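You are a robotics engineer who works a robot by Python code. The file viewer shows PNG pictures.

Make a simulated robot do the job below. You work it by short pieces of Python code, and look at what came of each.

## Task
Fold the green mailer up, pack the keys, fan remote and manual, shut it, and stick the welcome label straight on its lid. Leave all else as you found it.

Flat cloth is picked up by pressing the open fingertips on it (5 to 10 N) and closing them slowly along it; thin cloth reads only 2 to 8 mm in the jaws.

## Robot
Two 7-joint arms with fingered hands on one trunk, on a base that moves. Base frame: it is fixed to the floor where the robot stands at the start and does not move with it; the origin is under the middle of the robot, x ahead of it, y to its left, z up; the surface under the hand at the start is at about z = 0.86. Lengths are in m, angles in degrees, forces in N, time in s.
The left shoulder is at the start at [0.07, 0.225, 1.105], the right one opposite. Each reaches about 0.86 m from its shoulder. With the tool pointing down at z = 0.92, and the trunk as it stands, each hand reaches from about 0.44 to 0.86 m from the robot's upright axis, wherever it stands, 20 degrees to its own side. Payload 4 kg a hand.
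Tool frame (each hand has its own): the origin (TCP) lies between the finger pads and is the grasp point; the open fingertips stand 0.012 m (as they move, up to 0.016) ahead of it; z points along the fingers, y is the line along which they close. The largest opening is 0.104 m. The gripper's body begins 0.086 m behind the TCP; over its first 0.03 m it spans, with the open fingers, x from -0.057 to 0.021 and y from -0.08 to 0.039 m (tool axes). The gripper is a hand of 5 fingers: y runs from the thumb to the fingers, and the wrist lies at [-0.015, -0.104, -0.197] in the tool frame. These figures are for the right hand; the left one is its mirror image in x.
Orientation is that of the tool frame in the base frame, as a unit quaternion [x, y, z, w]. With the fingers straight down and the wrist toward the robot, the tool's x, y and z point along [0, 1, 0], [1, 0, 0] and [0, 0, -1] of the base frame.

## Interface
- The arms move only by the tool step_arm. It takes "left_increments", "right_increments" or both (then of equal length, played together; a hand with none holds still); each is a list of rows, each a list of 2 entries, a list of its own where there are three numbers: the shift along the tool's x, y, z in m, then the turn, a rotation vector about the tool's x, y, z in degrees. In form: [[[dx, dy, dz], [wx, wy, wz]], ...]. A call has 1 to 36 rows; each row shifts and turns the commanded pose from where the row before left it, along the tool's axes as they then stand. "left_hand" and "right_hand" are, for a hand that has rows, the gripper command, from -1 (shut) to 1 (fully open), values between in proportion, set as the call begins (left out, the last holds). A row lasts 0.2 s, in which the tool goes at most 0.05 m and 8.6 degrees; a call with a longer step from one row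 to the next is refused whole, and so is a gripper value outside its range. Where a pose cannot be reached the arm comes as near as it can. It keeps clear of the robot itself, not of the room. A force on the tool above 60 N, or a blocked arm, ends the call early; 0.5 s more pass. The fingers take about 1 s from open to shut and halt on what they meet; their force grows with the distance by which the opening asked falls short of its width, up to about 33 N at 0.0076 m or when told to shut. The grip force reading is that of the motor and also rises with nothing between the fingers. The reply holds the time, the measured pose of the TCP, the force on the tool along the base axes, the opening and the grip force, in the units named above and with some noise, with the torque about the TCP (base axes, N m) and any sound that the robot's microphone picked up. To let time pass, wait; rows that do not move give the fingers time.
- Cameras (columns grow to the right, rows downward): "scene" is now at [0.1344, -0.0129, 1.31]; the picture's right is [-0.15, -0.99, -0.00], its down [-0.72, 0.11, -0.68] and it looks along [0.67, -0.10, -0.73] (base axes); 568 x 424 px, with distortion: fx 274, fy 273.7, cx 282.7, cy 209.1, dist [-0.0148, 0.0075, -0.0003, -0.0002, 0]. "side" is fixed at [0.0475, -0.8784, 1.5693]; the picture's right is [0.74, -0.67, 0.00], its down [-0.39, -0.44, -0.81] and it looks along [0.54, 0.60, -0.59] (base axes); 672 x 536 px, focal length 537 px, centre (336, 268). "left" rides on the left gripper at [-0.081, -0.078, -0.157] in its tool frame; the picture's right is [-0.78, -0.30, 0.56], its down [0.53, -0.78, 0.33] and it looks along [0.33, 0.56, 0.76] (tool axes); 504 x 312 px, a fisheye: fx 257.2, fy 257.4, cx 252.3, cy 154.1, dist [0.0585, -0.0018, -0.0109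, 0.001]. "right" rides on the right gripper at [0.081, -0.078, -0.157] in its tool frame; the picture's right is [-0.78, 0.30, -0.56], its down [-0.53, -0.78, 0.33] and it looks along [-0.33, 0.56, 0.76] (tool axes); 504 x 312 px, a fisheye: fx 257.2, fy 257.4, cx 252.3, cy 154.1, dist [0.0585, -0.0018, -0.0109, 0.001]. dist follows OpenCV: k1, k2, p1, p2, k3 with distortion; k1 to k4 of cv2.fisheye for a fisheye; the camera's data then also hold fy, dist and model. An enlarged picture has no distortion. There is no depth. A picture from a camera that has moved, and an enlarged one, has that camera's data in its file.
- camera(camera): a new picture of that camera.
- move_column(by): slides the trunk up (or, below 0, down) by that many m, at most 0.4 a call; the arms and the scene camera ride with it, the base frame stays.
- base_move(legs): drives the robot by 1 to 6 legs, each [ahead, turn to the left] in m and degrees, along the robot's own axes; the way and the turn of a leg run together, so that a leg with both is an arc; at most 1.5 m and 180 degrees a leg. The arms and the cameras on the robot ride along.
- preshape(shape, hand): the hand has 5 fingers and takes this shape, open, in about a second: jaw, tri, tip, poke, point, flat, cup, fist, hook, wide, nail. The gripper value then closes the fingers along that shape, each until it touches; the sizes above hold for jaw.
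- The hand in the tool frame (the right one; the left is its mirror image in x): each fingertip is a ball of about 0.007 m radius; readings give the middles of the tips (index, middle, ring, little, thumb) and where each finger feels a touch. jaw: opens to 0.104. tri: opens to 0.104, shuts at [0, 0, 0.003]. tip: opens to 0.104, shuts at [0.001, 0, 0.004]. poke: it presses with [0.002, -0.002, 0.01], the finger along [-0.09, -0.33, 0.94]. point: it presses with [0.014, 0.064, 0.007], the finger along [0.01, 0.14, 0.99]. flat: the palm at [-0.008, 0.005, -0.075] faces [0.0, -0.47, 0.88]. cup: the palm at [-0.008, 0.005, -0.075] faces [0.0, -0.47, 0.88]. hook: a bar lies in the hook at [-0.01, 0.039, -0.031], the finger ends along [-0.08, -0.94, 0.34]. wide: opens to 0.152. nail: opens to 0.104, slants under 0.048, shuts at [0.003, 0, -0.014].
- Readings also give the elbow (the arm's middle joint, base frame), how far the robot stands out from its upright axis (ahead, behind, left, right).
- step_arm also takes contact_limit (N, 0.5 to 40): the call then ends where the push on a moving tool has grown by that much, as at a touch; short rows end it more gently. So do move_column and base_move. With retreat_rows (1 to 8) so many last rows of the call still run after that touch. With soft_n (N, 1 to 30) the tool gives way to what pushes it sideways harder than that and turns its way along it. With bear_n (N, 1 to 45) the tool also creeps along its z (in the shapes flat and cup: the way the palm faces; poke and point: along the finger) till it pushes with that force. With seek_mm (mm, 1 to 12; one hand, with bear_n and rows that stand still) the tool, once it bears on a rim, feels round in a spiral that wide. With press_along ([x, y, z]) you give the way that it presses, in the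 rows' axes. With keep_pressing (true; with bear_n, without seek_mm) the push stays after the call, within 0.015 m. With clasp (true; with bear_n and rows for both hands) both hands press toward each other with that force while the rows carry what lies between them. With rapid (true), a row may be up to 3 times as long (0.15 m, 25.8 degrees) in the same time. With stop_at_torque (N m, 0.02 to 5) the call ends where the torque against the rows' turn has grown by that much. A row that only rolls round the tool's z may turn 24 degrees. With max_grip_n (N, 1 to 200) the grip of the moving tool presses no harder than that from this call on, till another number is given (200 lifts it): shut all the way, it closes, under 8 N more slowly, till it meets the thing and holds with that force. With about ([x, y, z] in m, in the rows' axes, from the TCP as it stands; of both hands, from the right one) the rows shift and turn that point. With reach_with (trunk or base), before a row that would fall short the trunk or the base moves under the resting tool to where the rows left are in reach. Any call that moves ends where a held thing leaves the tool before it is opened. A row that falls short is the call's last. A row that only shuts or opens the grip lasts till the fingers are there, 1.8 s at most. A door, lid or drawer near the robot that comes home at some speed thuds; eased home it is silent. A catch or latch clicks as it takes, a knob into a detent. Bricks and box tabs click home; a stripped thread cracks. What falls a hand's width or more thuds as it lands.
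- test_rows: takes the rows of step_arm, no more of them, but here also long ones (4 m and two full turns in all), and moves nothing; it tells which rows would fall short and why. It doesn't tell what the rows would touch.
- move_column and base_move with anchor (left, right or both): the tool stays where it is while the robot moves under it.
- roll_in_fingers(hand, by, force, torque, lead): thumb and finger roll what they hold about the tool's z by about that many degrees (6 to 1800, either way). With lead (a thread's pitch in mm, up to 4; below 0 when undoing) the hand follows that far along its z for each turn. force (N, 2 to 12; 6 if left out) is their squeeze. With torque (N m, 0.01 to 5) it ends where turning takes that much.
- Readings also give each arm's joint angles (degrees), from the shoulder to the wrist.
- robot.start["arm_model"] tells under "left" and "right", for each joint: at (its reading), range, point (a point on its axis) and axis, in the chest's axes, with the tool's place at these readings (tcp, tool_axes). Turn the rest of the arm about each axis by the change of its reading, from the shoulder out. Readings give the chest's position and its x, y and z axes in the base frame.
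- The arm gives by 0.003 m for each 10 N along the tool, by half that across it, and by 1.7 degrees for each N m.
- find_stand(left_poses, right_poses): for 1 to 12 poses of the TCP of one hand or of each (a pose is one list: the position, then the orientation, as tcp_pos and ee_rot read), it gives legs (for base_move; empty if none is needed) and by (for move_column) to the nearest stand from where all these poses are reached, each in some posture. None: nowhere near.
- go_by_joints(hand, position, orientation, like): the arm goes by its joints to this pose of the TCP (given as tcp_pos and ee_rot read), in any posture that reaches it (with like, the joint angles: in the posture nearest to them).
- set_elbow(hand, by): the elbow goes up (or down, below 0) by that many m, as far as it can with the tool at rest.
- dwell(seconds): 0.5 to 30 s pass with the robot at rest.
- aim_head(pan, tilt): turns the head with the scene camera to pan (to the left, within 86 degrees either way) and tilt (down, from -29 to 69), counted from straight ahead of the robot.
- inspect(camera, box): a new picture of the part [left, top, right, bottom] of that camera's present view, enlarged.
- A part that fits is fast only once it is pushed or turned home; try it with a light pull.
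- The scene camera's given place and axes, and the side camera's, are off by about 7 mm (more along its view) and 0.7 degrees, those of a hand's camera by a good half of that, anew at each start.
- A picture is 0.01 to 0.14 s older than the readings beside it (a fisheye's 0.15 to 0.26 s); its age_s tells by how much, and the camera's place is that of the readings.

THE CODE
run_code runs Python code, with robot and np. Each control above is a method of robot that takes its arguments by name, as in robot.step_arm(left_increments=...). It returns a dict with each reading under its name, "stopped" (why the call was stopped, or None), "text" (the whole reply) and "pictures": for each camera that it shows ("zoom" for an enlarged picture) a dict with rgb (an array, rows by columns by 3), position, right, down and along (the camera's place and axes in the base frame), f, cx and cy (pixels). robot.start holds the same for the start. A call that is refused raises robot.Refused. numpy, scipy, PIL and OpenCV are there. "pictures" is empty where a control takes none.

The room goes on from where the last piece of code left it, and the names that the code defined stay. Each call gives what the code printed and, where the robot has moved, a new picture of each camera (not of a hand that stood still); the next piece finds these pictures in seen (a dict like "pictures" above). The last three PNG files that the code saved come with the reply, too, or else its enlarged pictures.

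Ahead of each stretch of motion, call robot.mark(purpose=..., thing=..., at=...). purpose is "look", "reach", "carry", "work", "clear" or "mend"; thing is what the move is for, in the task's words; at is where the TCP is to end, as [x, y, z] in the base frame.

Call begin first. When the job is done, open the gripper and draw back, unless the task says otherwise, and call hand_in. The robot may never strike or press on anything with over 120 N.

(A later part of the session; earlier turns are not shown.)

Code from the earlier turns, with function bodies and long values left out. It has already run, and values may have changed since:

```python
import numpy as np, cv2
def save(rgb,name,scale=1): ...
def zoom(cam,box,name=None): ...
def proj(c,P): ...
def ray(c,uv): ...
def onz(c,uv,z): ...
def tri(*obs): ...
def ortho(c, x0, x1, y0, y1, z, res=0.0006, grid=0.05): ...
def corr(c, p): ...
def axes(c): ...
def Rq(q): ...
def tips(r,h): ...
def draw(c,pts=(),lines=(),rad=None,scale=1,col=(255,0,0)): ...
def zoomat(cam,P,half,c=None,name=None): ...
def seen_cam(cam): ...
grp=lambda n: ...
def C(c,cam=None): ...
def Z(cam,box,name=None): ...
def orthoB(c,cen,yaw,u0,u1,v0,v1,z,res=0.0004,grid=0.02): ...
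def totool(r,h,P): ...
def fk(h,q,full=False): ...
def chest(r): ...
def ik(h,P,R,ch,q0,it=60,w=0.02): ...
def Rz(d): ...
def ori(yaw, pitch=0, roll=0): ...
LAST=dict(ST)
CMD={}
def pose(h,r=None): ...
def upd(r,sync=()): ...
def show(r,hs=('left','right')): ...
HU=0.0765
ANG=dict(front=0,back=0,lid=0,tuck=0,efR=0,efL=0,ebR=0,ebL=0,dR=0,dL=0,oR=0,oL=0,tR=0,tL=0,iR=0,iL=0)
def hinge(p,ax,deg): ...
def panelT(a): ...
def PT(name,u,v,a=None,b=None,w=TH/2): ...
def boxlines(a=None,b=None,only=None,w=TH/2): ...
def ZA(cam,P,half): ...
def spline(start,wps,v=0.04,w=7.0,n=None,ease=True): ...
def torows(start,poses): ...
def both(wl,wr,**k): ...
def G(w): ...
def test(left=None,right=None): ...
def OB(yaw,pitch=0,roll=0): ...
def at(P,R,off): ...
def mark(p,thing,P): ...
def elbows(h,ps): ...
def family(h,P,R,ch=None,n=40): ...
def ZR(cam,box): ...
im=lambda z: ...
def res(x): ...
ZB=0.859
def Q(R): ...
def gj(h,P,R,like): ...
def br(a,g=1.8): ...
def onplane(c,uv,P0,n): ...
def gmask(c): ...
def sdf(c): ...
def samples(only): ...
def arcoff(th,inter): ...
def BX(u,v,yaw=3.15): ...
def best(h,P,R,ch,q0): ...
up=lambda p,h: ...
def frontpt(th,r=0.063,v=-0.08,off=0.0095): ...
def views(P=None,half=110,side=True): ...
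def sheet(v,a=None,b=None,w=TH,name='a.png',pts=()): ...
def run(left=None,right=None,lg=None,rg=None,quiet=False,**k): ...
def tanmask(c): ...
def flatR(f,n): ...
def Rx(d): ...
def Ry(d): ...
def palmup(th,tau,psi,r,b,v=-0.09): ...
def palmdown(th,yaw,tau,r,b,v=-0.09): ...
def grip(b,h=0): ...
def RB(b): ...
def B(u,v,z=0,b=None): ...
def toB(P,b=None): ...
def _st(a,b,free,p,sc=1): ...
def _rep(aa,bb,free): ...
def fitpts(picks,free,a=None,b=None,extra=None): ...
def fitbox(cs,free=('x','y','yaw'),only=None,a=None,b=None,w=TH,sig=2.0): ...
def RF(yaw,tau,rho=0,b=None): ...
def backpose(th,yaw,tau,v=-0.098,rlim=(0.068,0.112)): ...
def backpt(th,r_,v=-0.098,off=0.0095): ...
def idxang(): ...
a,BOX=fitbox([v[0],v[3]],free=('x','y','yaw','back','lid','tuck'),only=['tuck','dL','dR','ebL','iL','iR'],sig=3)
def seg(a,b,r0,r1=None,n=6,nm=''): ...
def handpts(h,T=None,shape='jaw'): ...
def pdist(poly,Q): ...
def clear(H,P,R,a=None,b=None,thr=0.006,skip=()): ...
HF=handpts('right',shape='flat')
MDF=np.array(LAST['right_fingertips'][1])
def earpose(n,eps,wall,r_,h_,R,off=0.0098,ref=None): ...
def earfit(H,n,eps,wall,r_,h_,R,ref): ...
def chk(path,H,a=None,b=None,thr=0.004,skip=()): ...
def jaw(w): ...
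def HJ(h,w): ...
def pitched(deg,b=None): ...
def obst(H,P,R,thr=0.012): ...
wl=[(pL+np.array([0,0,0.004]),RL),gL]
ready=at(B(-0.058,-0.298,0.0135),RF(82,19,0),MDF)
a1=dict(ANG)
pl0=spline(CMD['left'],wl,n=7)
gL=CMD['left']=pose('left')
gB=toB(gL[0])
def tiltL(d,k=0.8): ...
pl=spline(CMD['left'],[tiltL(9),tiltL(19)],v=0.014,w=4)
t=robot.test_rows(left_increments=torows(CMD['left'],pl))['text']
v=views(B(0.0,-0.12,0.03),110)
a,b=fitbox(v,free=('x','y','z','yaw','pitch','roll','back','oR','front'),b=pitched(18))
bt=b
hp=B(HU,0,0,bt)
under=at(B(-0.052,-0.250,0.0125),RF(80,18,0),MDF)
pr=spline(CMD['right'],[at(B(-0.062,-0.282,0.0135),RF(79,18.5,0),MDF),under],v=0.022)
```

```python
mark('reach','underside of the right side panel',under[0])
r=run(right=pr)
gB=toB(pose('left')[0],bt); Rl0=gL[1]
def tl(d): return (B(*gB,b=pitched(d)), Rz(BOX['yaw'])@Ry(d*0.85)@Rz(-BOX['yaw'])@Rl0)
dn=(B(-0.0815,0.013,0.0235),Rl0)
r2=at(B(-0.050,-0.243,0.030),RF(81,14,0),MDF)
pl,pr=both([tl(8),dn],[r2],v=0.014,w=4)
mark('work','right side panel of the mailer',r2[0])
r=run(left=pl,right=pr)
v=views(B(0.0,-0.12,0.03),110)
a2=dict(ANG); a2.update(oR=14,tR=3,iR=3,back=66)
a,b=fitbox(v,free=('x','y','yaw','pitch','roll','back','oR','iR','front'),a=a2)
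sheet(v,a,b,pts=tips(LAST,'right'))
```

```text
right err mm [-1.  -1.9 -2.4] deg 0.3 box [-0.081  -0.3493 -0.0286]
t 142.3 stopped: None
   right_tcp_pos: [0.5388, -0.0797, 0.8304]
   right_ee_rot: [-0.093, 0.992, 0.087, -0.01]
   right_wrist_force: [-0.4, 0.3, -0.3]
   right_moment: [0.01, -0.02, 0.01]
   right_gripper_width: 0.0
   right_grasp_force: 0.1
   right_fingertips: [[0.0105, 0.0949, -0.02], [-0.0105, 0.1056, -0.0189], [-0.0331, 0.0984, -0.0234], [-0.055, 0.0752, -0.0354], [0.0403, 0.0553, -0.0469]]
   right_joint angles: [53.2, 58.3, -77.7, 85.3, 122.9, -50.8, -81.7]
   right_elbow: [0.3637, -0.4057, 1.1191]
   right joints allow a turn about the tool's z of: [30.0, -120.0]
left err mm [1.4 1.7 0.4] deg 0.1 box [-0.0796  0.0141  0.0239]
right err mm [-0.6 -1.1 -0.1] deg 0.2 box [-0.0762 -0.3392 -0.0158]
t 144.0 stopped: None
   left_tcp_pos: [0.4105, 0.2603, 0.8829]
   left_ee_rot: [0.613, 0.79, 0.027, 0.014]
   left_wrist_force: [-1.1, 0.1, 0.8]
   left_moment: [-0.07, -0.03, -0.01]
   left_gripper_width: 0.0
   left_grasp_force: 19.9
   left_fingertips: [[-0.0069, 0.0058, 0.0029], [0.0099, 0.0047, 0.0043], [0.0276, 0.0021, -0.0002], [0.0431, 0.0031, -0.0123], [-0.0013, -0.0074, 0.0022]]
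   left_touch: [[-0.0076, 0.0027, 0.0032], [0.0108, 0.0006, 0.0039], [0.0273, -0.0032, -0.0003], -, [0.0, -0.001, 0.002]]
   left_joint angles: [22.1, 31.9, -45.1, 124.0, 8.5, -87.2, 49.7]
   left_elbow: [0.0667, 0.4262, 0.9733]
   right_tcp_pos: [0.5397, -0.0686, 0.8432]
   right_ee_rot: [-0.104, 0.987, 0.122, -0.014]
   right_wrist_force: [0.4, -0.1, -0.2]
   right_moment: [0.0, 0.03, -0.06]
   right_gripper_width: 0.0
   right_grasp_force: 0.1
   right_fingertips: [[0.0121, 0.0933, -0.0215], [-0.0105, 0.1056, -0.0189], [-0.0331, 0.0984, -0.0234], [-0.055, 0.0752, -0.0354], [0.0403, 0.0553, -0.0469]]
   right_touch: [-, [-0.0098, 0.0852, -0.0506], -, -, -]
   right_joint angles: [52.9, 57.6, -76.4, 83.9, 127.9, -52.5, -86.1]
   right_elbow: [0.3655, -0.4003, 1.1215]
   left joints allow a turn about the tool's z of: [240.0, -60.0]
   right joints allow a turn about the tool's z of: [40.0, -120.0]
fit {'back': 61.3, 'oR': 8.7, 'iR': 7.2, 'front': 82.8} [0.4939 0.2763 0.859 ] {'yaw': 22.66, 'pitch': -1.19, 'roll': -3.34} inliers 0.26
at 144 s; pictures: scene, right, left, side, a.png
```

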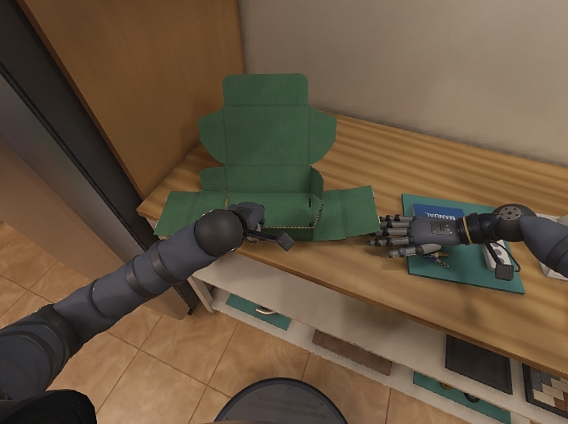

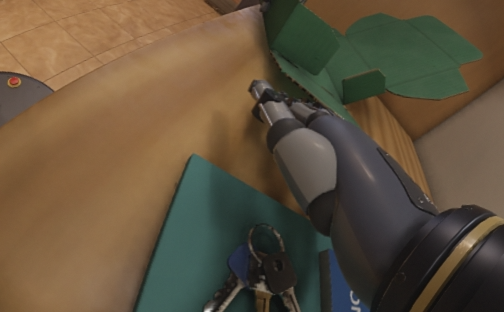

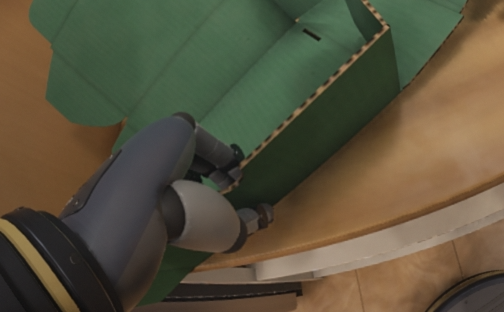

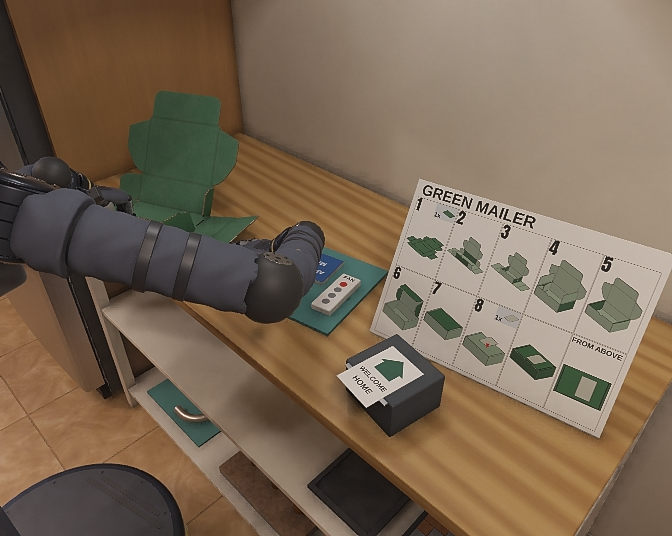

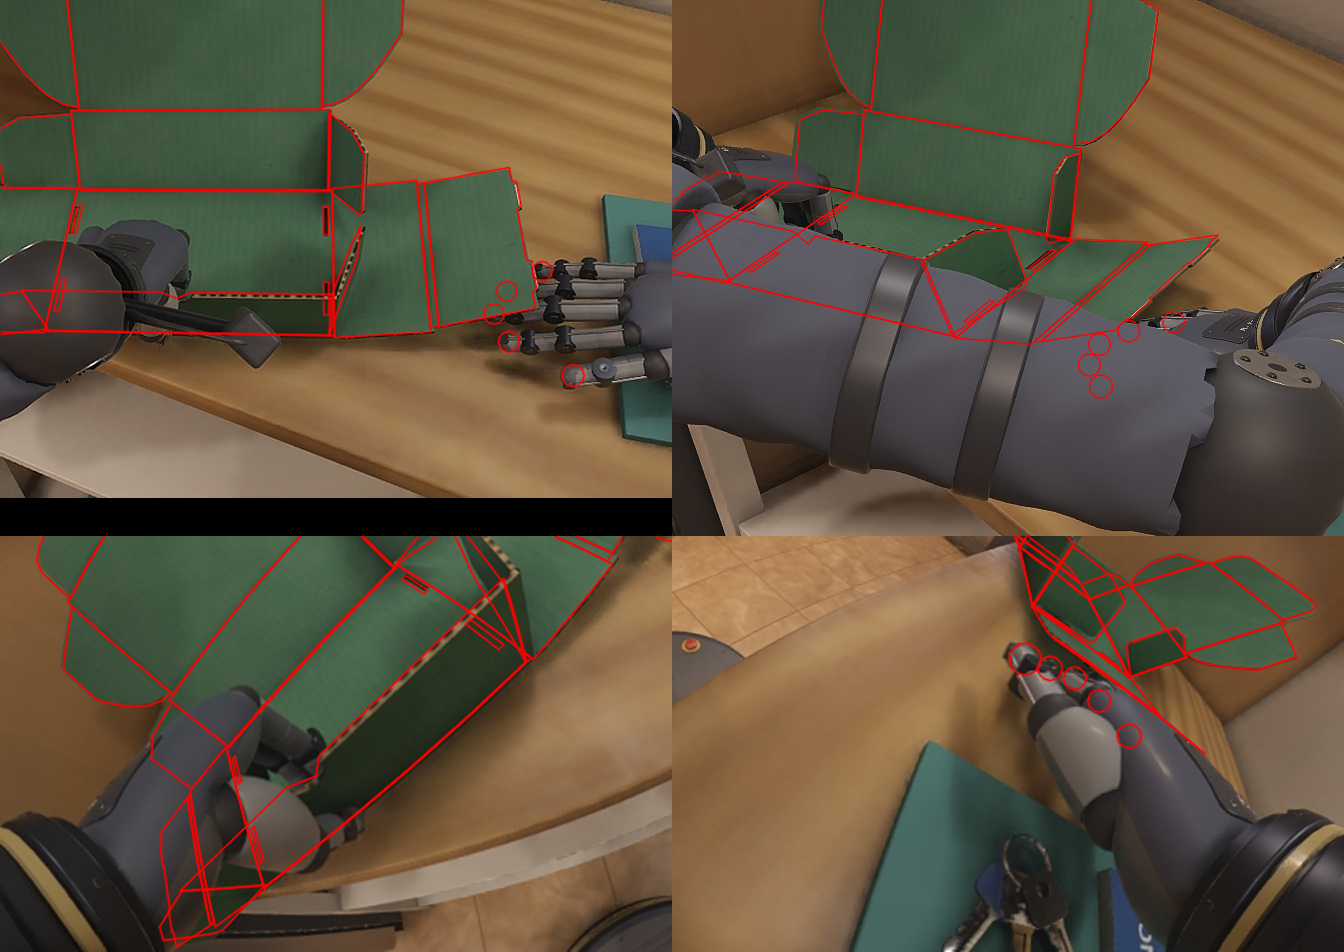

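```python
mark('work','mailer, held down at its front wall',B(-0.079,0.013,0.0155))
r=run(left=[CMD['left']]*3,bear_n=25,keep_pressing=True)
v=views(B(0.0,-0.10,0.03),110)
a,b=fitbox(v,free=('x','y','yaw','back','oR','tR','front'),a=a,b=dict(c=np.array([0.4939,0.2763,ZB]),yaw=22.6))
BOX.update(c=b['c'],yaw=b['yaw']); ANG.update(a)
fl=[at(B(-0.048,-0.226,0.058),RF(84,9,0),MDF),at(B(-0.028,-0.192,0.093),RF(87,5,0),MDF),at(B(-0.016,-0.150,0.118),RF(88,3,0),MDF)]
pr=spline(CMD['right'],fl,v=0.018); print(len(pr)); print(robot.test_rows(right_increments=torows(CMD['right'],pr))['text'])
sheet(v,a,b,pts=tips(LAST,'right'))
```

```text
left err mm [ 2.3  1.1 -5.2] deg 0.5 box [-0.079   0.0132  0.0183]
t 145.1 stopped: None
   left_tcp_pos: [0.4114, 0.2597, 0.8773]
   left_ee_rot: [0.611, 0.791, 0.03, 0.018]
   left_wrist_force: [-1.5, -0.6, 19.0]
   left_mean force: [-1.4, -0.4, 12.21]
   left_still pressing with: 25
   left_moment: [0.03, -0.01, -0.04]
   left_gripper_width: 0.0
   left_grasp_force: 19.6
   left_fingertips: [[-0.0069, 0.0058, 0.0029], [0.0113, 0.0035, 0.0028], [0.027, 0.0018, -0.0014], [0.0431, 0.0031, -0.0123], [-0.0013, -0.0074, 0.0022]]
   left_touch: [[-0.0071, 0.0025, 0.0033], [0.0107, -0.0011, 0.0039], [0.0274, -0.0033, 0.0002], -, [0.0008, -0.003, 0.002]]
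   left_joint angles: [21.3, 31.9, -45.3, 123.1, 7.3, -85.3, 49.9]
   left_elbow: [0.0623, 0.4292, 0.9707]
   left joints allow a turn about the tool's z of: [240.0, -60.0]
fit {'back': 60.8, 'oR': 13.3, 'tR': 6.5, 'front': 81.2} [0.4894 0.275  0.859 ] {'yaw': 22.91} inliers 0.32
10
every row is in reach
right fingertips at the last pose, as now bent (base frame): [[0.517, 0.112, 0.973], [0.532, 0.131, 0.977], [0.557, 0.131, 0.978], [0.587, 0.115, 0.979], [0.505, 0.06, 0.981]]
at 145 s; pictures: scene, left, side, a.png
```

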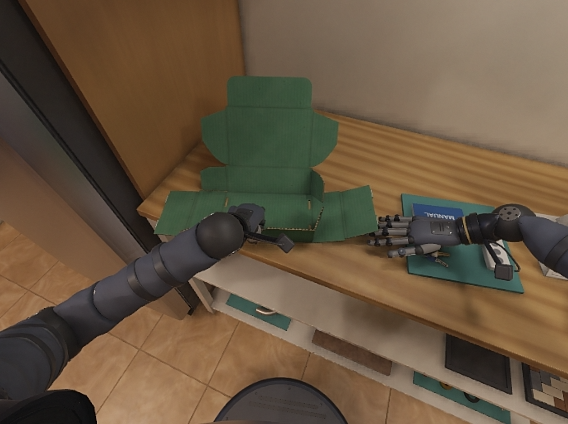

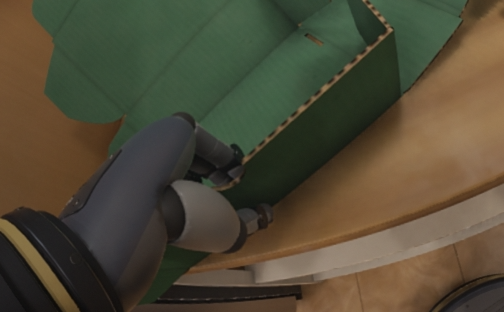

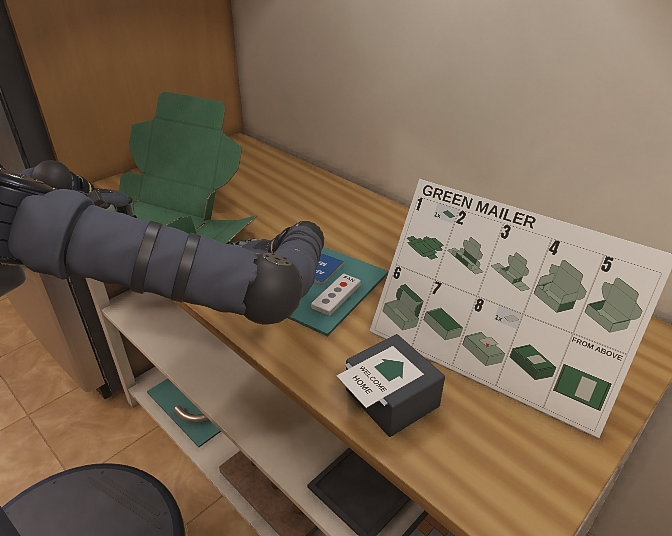

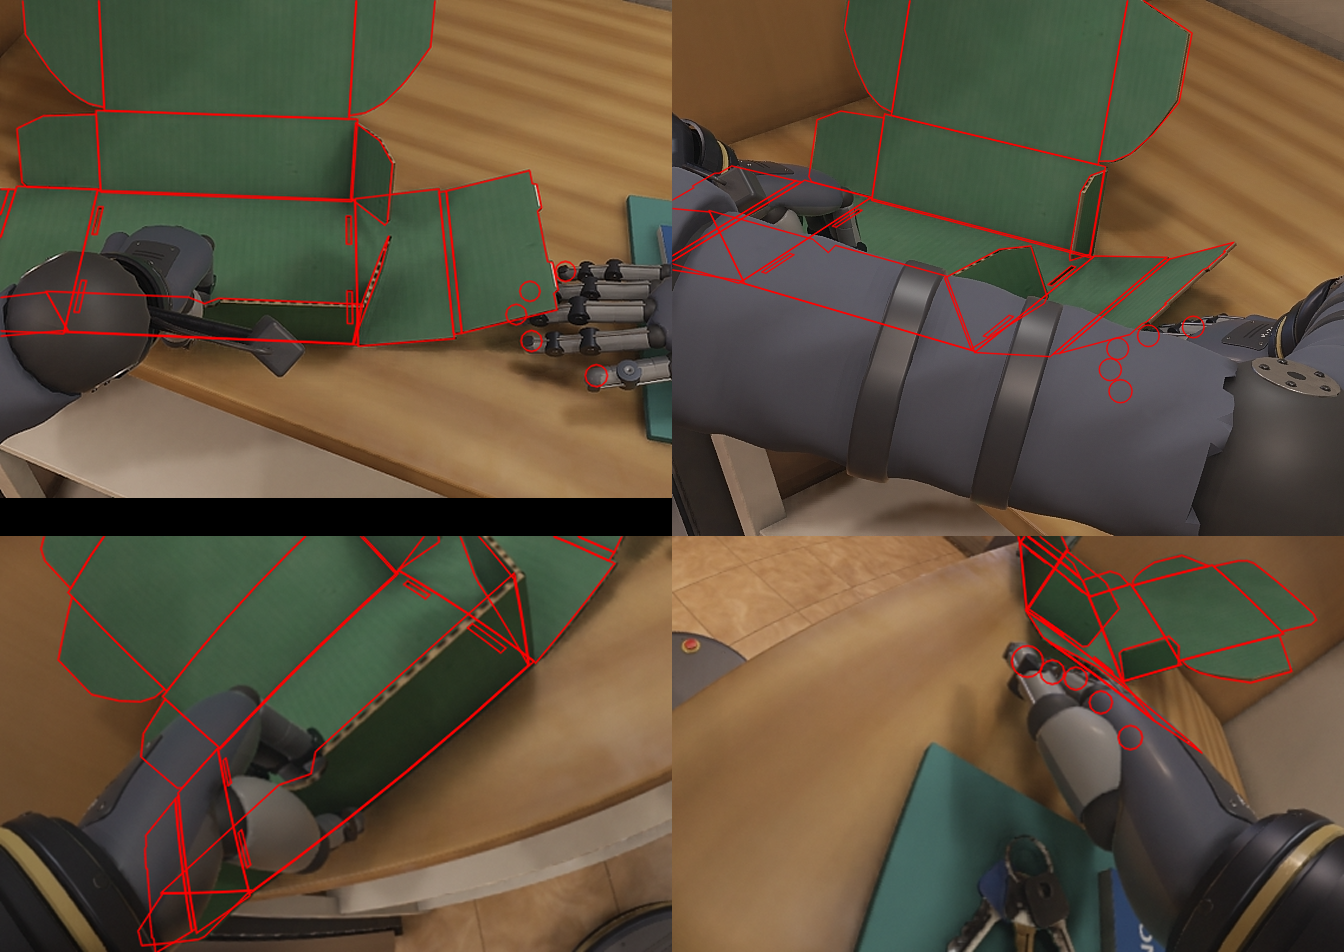

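```python
mark('work','right side panel of the mailer',fl[-1][0])
r=run(right=pr)
v=views(B(0.0,-0.10,0.05),110)
a2=dict(ANG); a2.update(oR=53,tR=30,iR=30,ebR=72,efR=80)
a,b=fitbox(v,free=('x','y','yaw','back','oR','tR','front','ebR','efR'),a=a2)
sheet(v,a,b,pts=tips(LAST,'right')); print(LAST['left_wrist_force'],LAST['left_tcp_pos'])
```

```text
right err mm [-2.2  1.5  0.6] deg 0.5 box [-0.0305 -0.235   0.055 ]
t 148.2 stopped: None
   right_tcp_pos: [0.5528, 0.0467, 0.914]
   right_ee_rot: [-0.181, 0.959, 0.214, -0.038]
   right_wrist_force: [0.9, -1.7, -0.8]
   right_moment: [0.01, 0.04, 0.03]
   right_gripper_width: 0.0
   right_grasp_force: 0.1
   right_fingertips: [[0.0118, 0.0938, -0.0211], [-0.0105, 0.1066, -0.0191], [-0.0331, 0.0984, -0.0234], [-0.055, 0.0752, -0.0354], [0.0403, 0.0553, -0.0469]]
   right_touch: [-, [-0.0066, 0.1155, -0.0186], -, -, -]
   right_joint angles: [59.8, 42.4, -72.8, 73.5, 133.7, -62.5, -87.0]
   right_elbow: [0.4121, -0.3258, 1.1054]
   right joints allow a turn about the tool's z of: [50.0, -110.0]
fit {'back': 60.4, 'oR': 78.0, 'tR': -16.3, 'front': 79.2, 'ebR': 80.9, 'efR': 88.1} [0.4914 0.2718 0.859 ] {'yaw': 23.81} inliers 0.28
[-2.8, 0.1, 23.7] [0.4121, 0.2598, 0.8732]
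at 148 s; pictures: scene, right, left, side, a.png
```

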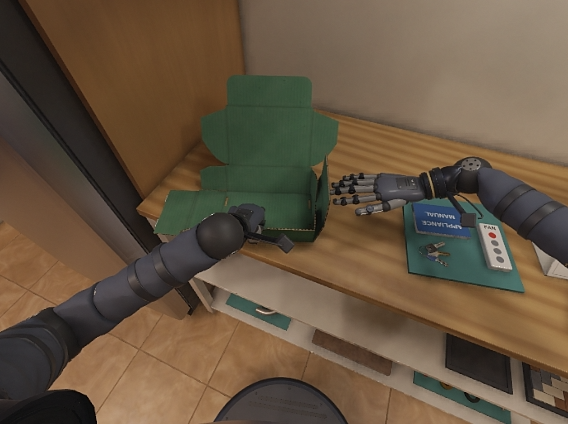

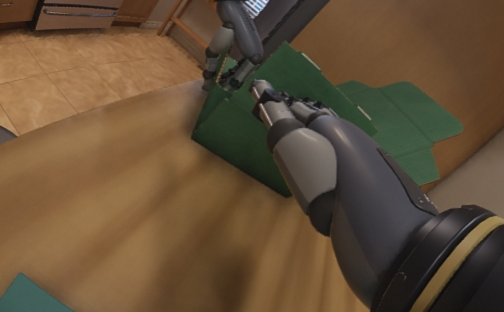

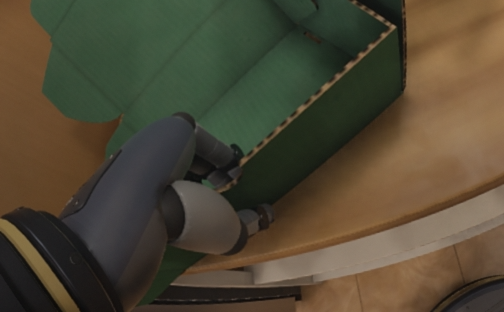

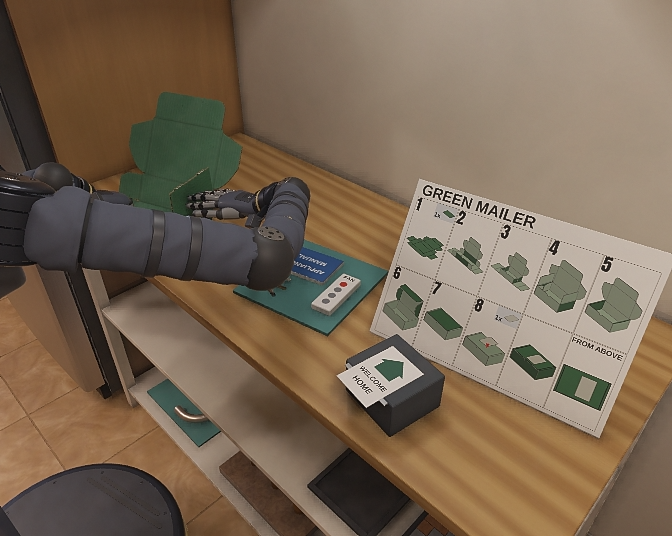

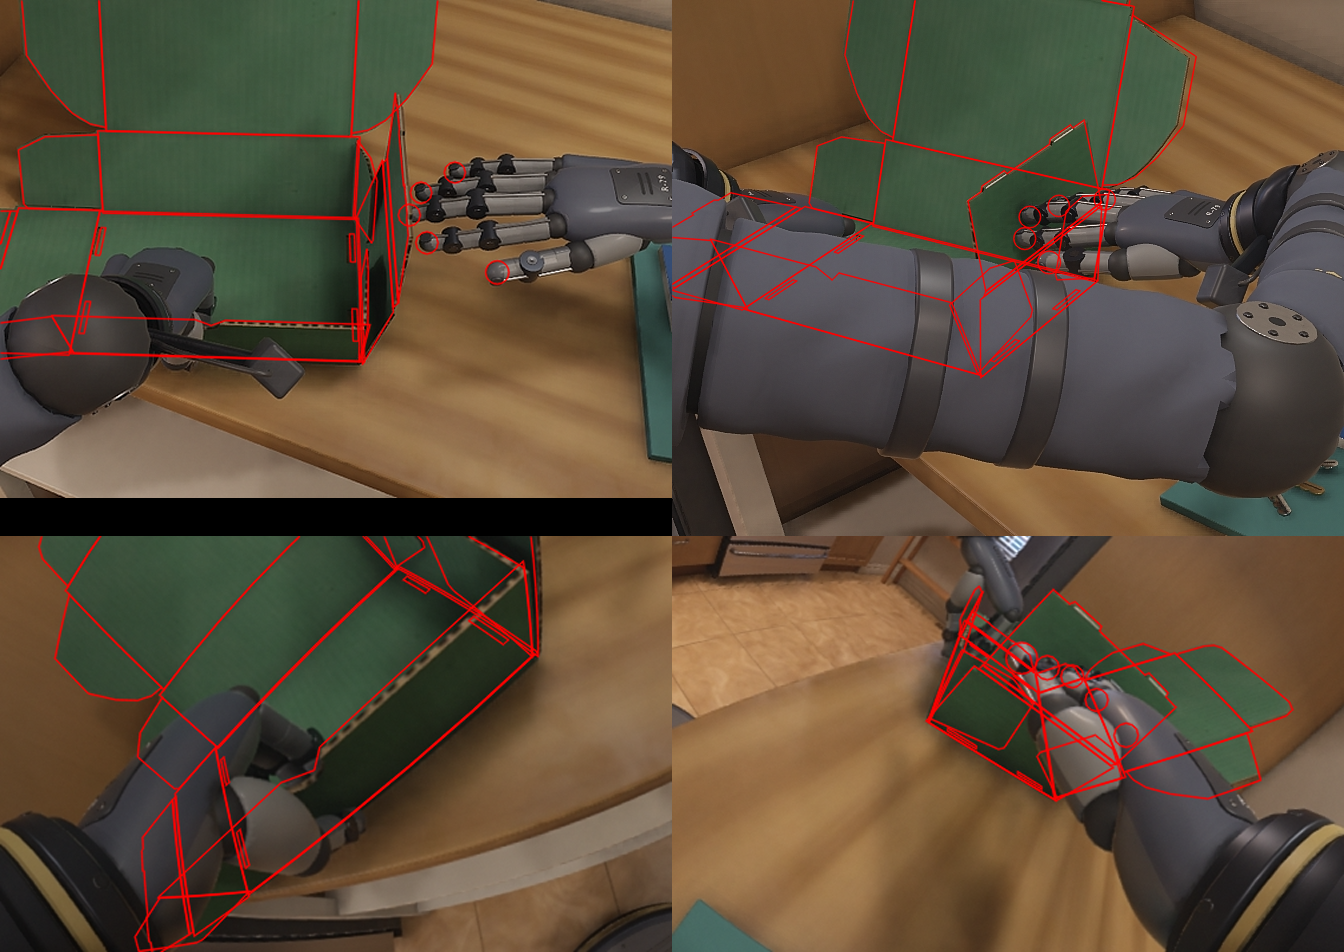

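```python
ANG.update(a); ANG.update(oR=78,tR=7,iR=7); BOX.update(c=np.array([0.4905,0.2732,ZB]),yaw=23.4)
p1=at(B(-0.014,-0.122,0.127),RF(89,0,0),MDF)
r=run(right=spline(CMD['right'],[p1],v=0.012),quiet=True)
r=upd(robot.preshape(shape='jaw',hand='right')); show(r,('right',))
v=views(B(0.0,-0.10,0.05),110)
a2=dict(ANG); a2.update(oR=75,tR=5,iR=5)
a,b=fitbox(v,free=('x','y','yaw','back','oR','tR','front','ebR','efR'),a=a2)
sheet(v,a,b,pts=tips(LAST,'right')); print(np.round(toB(tips(LAST,'right')),4))
```

```text
t 150.4 stopped: None
   right_tcp_pos: [0.5468, 0.073, 0.9184]
   right_ee_rot: [-0.191, 0.951, 0.24, -0.045]
   right_wrist_force: [0.1, -0.7, 0.2]
   right_moment: [0.02, -0.01, -0.06]
   right_gripper_width: 0.1
   right_grasp_force: 0.0
   right_fingertips: [[0.0059, 0.0592, 0.0037], [-0.0115, 0.0625, 0.0041], [-0.028, 0.0679, -0.002], [-0.0462, 0.0595, -0.0208], [0.0069, -0.0514, 0.004]]
   right_touch: [-, -, [-0.0235, 0.0728, 0.0033], -, -]
   right_joint angles: [59.0, 38.8, -71.4, 71.4, 134.6, -63.2, -87.8]
   right_elbow: [0.4158, -0.3029, 1.0995]
fit {'back': 60.4, 'oR': 74.7, 'tR': 2.3, 'front': 78.4, 'ebR': 78.8, 'efR': 85.2} [0.4905 0.2747 0.859 ] {'yaw': 23.33} inliers 0.27
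[[-0.0332 -0.1521  0.0841]
 [-0.0157 -0.1493  0.0854]
 [ 0.0007 -0.1476  0.0935]
 [ 0.0186 -0.1642  0.1062]
 [-0.0352 -0.2494  0.0315]]
at 151 s; pictures: scene, right, side, a.png
```

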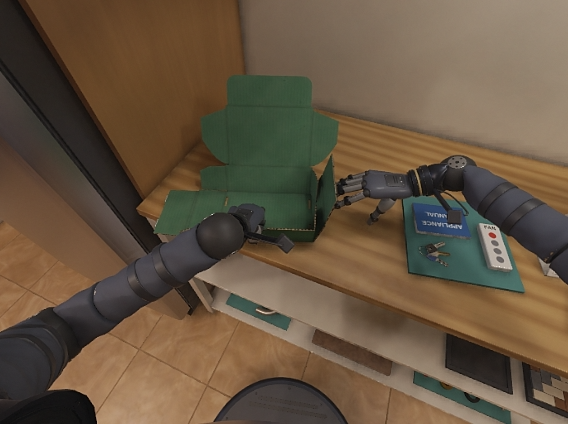

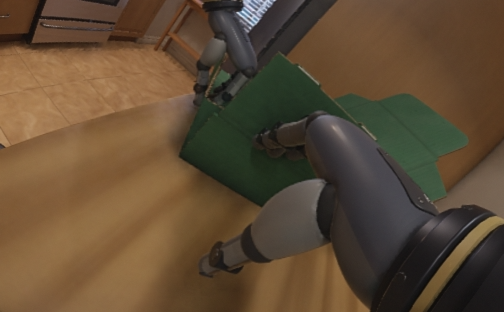

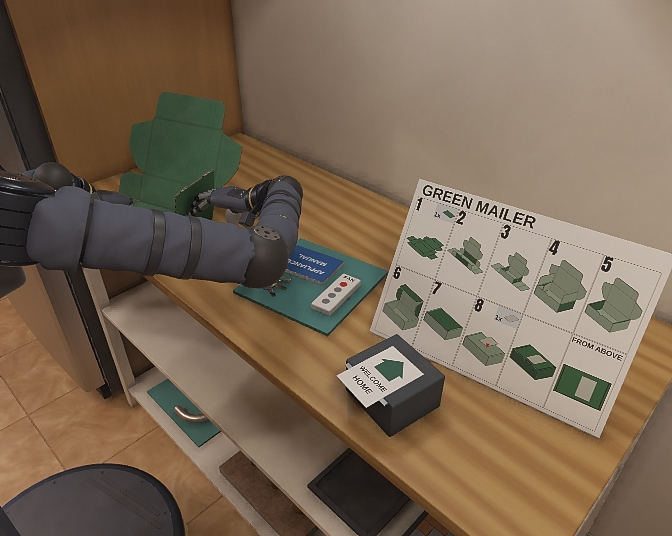

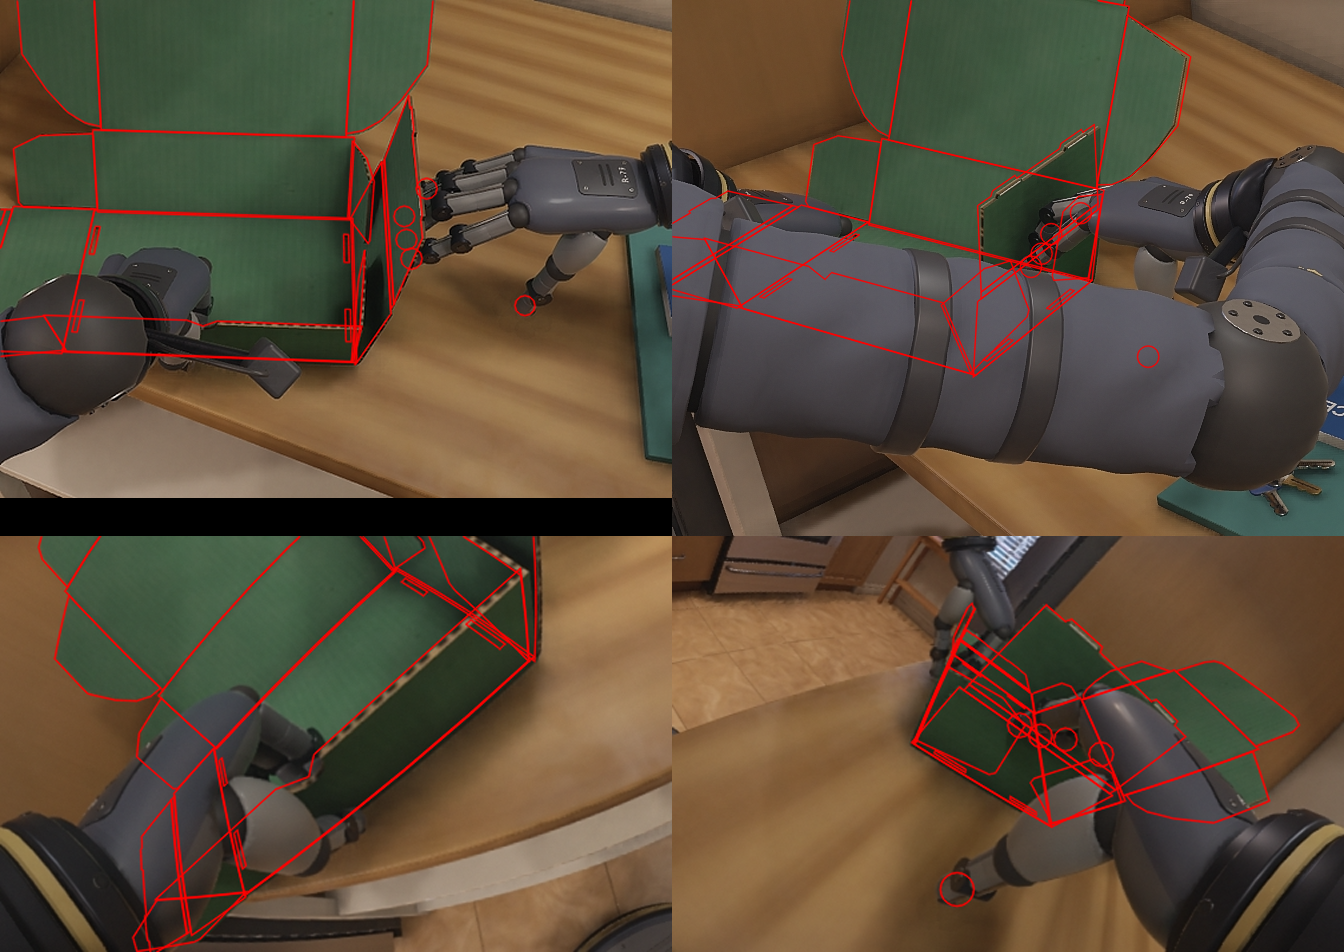

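```python
BOX.update(c=np.array([0.4905,0.274,ZB]),yaw=23.4)
def jp(sd,s,z,p,w,u0=-0.026,ref='f'):
    # sd=-1 right side, +1 left side; (s,z): fingertip (or thumb) centre in the box's cross-section
    R=OB(-90*sd,p); J=jaw(w); o=J[1]*[0,1,1] if ref=='f' else J[4]*[0,1,1]
    return at(B(u0,sd*s,z),R,o)
w_=0.073
wp=[jp(-1,0.137,0.112,34,w_),jp(-1,0.105,0.122,40,w_),jp(-1,0.080,0.114,43,w_),jp(-1,0.066,0.104,44,w_)]
pr=spline(CMD['right'],wp,v=0.014,w=4); print(len(pr)); print(robot.test_rows(right_increments=torows(CMD['right'],pr))['text'])
Hh=HJ('right',w_)
a3=dict(ANG); a3.update(oR=90,tR=38,iR=37,ebR=92,efR=90)
print(clear(Hh,*wp[-1],a3,thr=0.02),obst(Hh,*wp[-1],0.04)); print(np.round(toB(wp[-1][0]+jaw(w_)@wp[-1][1].T),4))
for p,R in pr: 
    o=obst(Hh,p,R,0.03)
    if o: print(o)
```

```text
12
every row is in reach
right fingertips at the last pose, as now bent (base frame): [[0.482, 0.211, 0.976], [0.498, 0.218, 0.975], [0.514, 0.224, 0.98], [0.535, 0.215, 0.992], [0.52, 0.135, 0.895]]
{'efR': ('th', 5.5), 'oR': ('th', 2.5), 'iR': ('mid', -0.9)} {}
[[-0.032  -0.0665  0.1045]
 [-0.015  -0.066   0.104 ]
 [ 0.0017 -0.0681  0.1076]
 [ 0.0167 -0.0809  0.1187]
 [-0.026  -0.1305  0.0441]]
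at 151 s; pictures: scene, side
```

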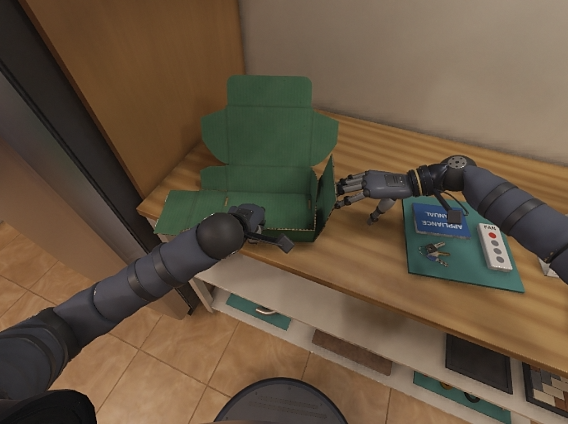

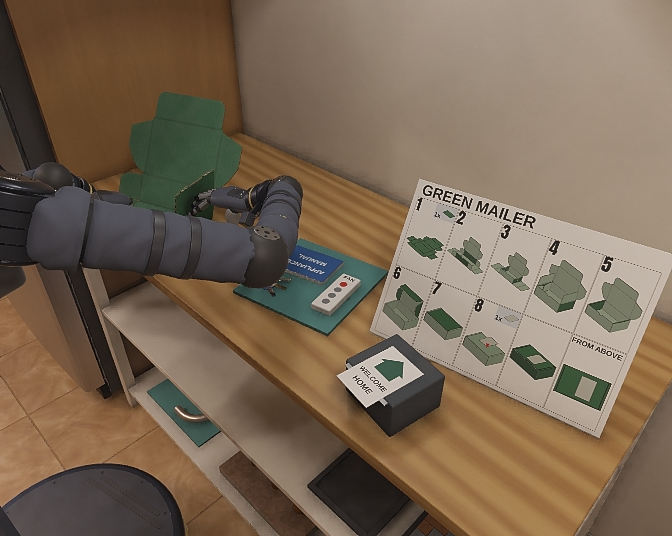

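```python
pr=spline(CMD['right'],wp[:3],v=0.014,w=4)
mark('work','right inner wall of the mailer',wp[-1][0])
r=run(right=pr,rg=G(w_),max_grip_n=20)
v=views(B(0.0,-0.09,0.06),100)
a2=dict(ANG); a2.update(oR=90,tR=28,iR=28,ebR=92,efR=90)
a,b=fitbox(v,free=('x','y','yaw','back','oR','tR','front','ebR','efR'),a=a2)
sheet(v,a,b,pts=tips(LAST,'right')); print(np.round(toB(tips(LAST,'right')),4))
```

```text
right err mm [0.3 2.1 3.2] deg 0.7 box [-0.0249 -0.1127  0.0905]
t 153.0 stopped: None
   right_tcp_pos: [0.5124, 0.1607, 0.9495]
   right_ee_rot: [-0.187, 0.909, 0.364, -0.075]
   right_wrist_force: [1.3, -1.8, 0.9]
   right_moment: [0.11, 0.09, -0.02]
   right_gripper_width: 0.0752
   right_grasp_force: 0.0
   right_fingertips: [[0.0061, 0.0437, 0.0048], [-0.0114, 0.0438, 0.0042], [-0.0262, 0.045, 0.0001], [-0.0432, 0.045, -0.0127], [0.0002, -0.045, 0.0024]]
   right_touch: [-, [-0.0084, 0.0438, 0.0123], -, -, -]
   right_joint angles: [52.5, 29.4, -63.2, 69.9, 140.2, -60.9, -91.1]
   right_elbow: [0.4103, -0.2588, 1.06]
   right joints allow a turn about the tool's z of: [90.0, -100.0]
fit {'back': 60.8, 'oR': 90.7, 'tR': 28.0, 'front': 79.3, 'ebR': 90.7, 'efR': 88.7} [0.4903 0.2741 0.859 ] {'yaw': 23.5} inliers 0.21
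[[-0.0309 -0.0777  0.1172]
 [-0.0134 -0.0781  0.1177]
 [ 0.0014 -0.0801  0.1215]
 [ 0.0184 -0.089   0.1307]
 [-0.0252 -0.1436  0.0577]]
at 153 s; pictures: scene, right, side, a.png
```

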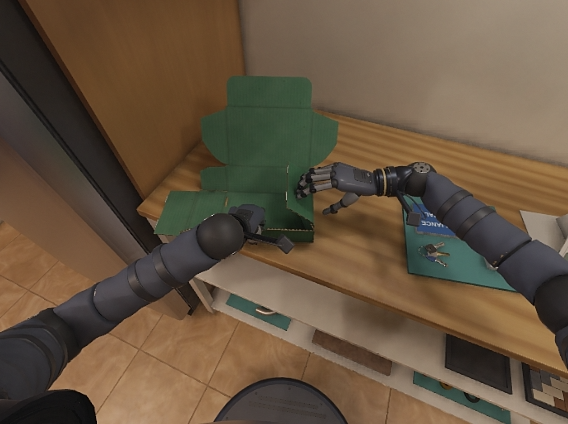

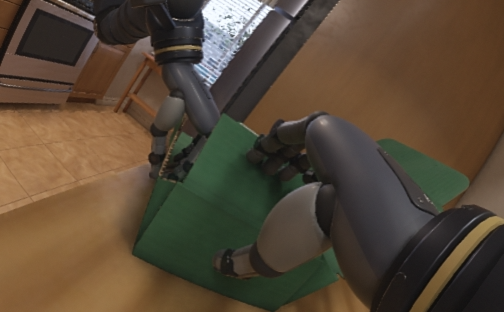

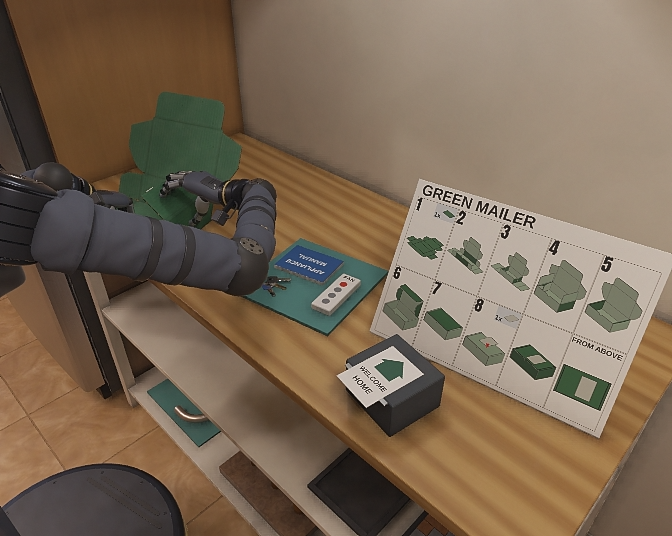

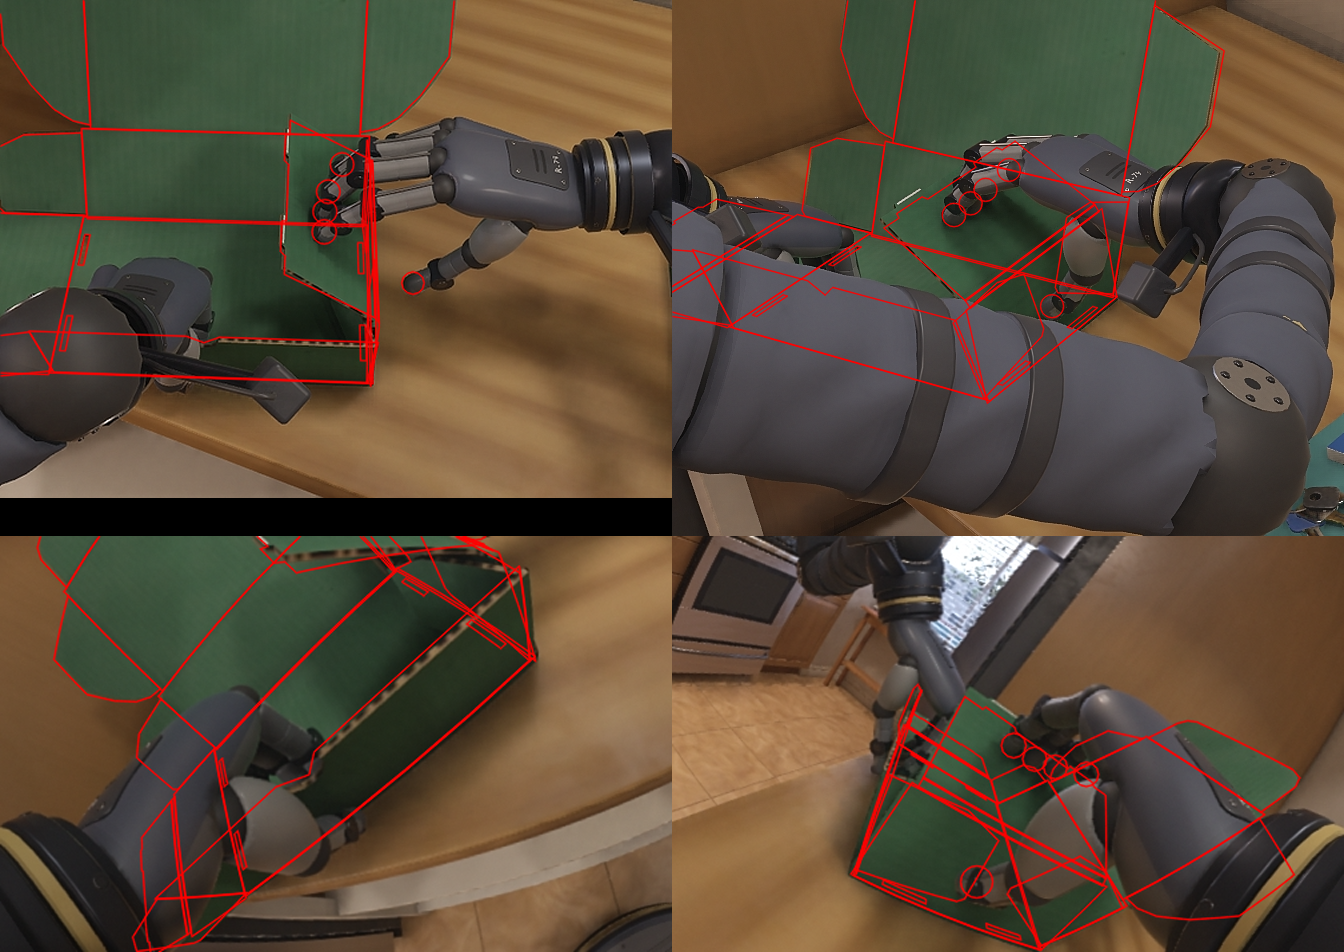

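```python
ANG.update(oR=90,tR=28,iR=27,ebR=92,efR=90,front=79,back=61)
CMD['right']=pose('right')
w3=jp(-1,0.0655,0.1035,44,0.0735)
pr=spline(CMD['right'],[w3],v=0.007,w=4)
r=run(right=pr+[pr[-1]]*2)
v=views(B(0.0,-0.09,0.06),100)
a2=dict(ANG); a2.update(oR=90,tR=38,iR=37,ebR=100,efR=90)
a,b=fitbox(v,free=('x','y','yaw','back','oR','tR','front'),a=a2)
sheet(v,a,b,pts=tips(LAST,'right')); print(np.round(toB(tips(LAST,'right')),4))
z=ZA('scene',B(0.075,-0.115,0.08),30); save(br(z['rgb']),'b.png')
```

```text
right err mm [-0.3 -1.5  1.4] deg 0.6 box [-0.0268 -0.1011  0.0774]
t 154.8 stopped: None
   right_tcp_pos: [0.506, 0.1706, 0.9364]
   right_ee_rot: [-0.189, 0.908, 0.367, -0.071]
   right_wrist_force: [1.9, -0.1, 4.0]
   right_mean force: [2.02, -1.63, 3.5]
   right_moment: [0.22, 0.08, -0.08]
   right_gripper_width: 0.0758
   right_grasp_force: 0.2
   right_fingertips: [[0.0061, 0.0437, 0.0048], [-0.0114, 0.0448, 0.0042], [-0.0262, 0.045, 0.0001], [-0.0432, 0.045, -0.0127], [0.0002, -0.045, 0.0024]]
   right_touch: [[0.0059, 0.0407, 0.0102], [-0.0095, 0.0466, 0.0119], -, -, -]
   right_joint angles: [51.1, 27.6, -63.0, 68.7, 139.4, -60.3, -92.7]
   right_elbow: [0.407, -0.2509, 1.055]
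   right joints allow a turn about the tool's z of: [90.0, -100.0]
fit {'back': 61.9, 'oR': 94.9, 'tR': 28.3, 'front': 79.7} [0.4894 0.2736 0.859 ] {'yaw': 23.2} inliers 0.24
[[-0.0331 -0.0662  0.1042]
 [-0.0156 -0.0659  0.1055]
 [-0.0009 -0.0686  0.1088]
 [ 0.016  -0.0775  0.1182]
 [-0.0268 -0.1318  0.0445]]
at 155 s; pictures: scene, right, side, a.png, b.png
```

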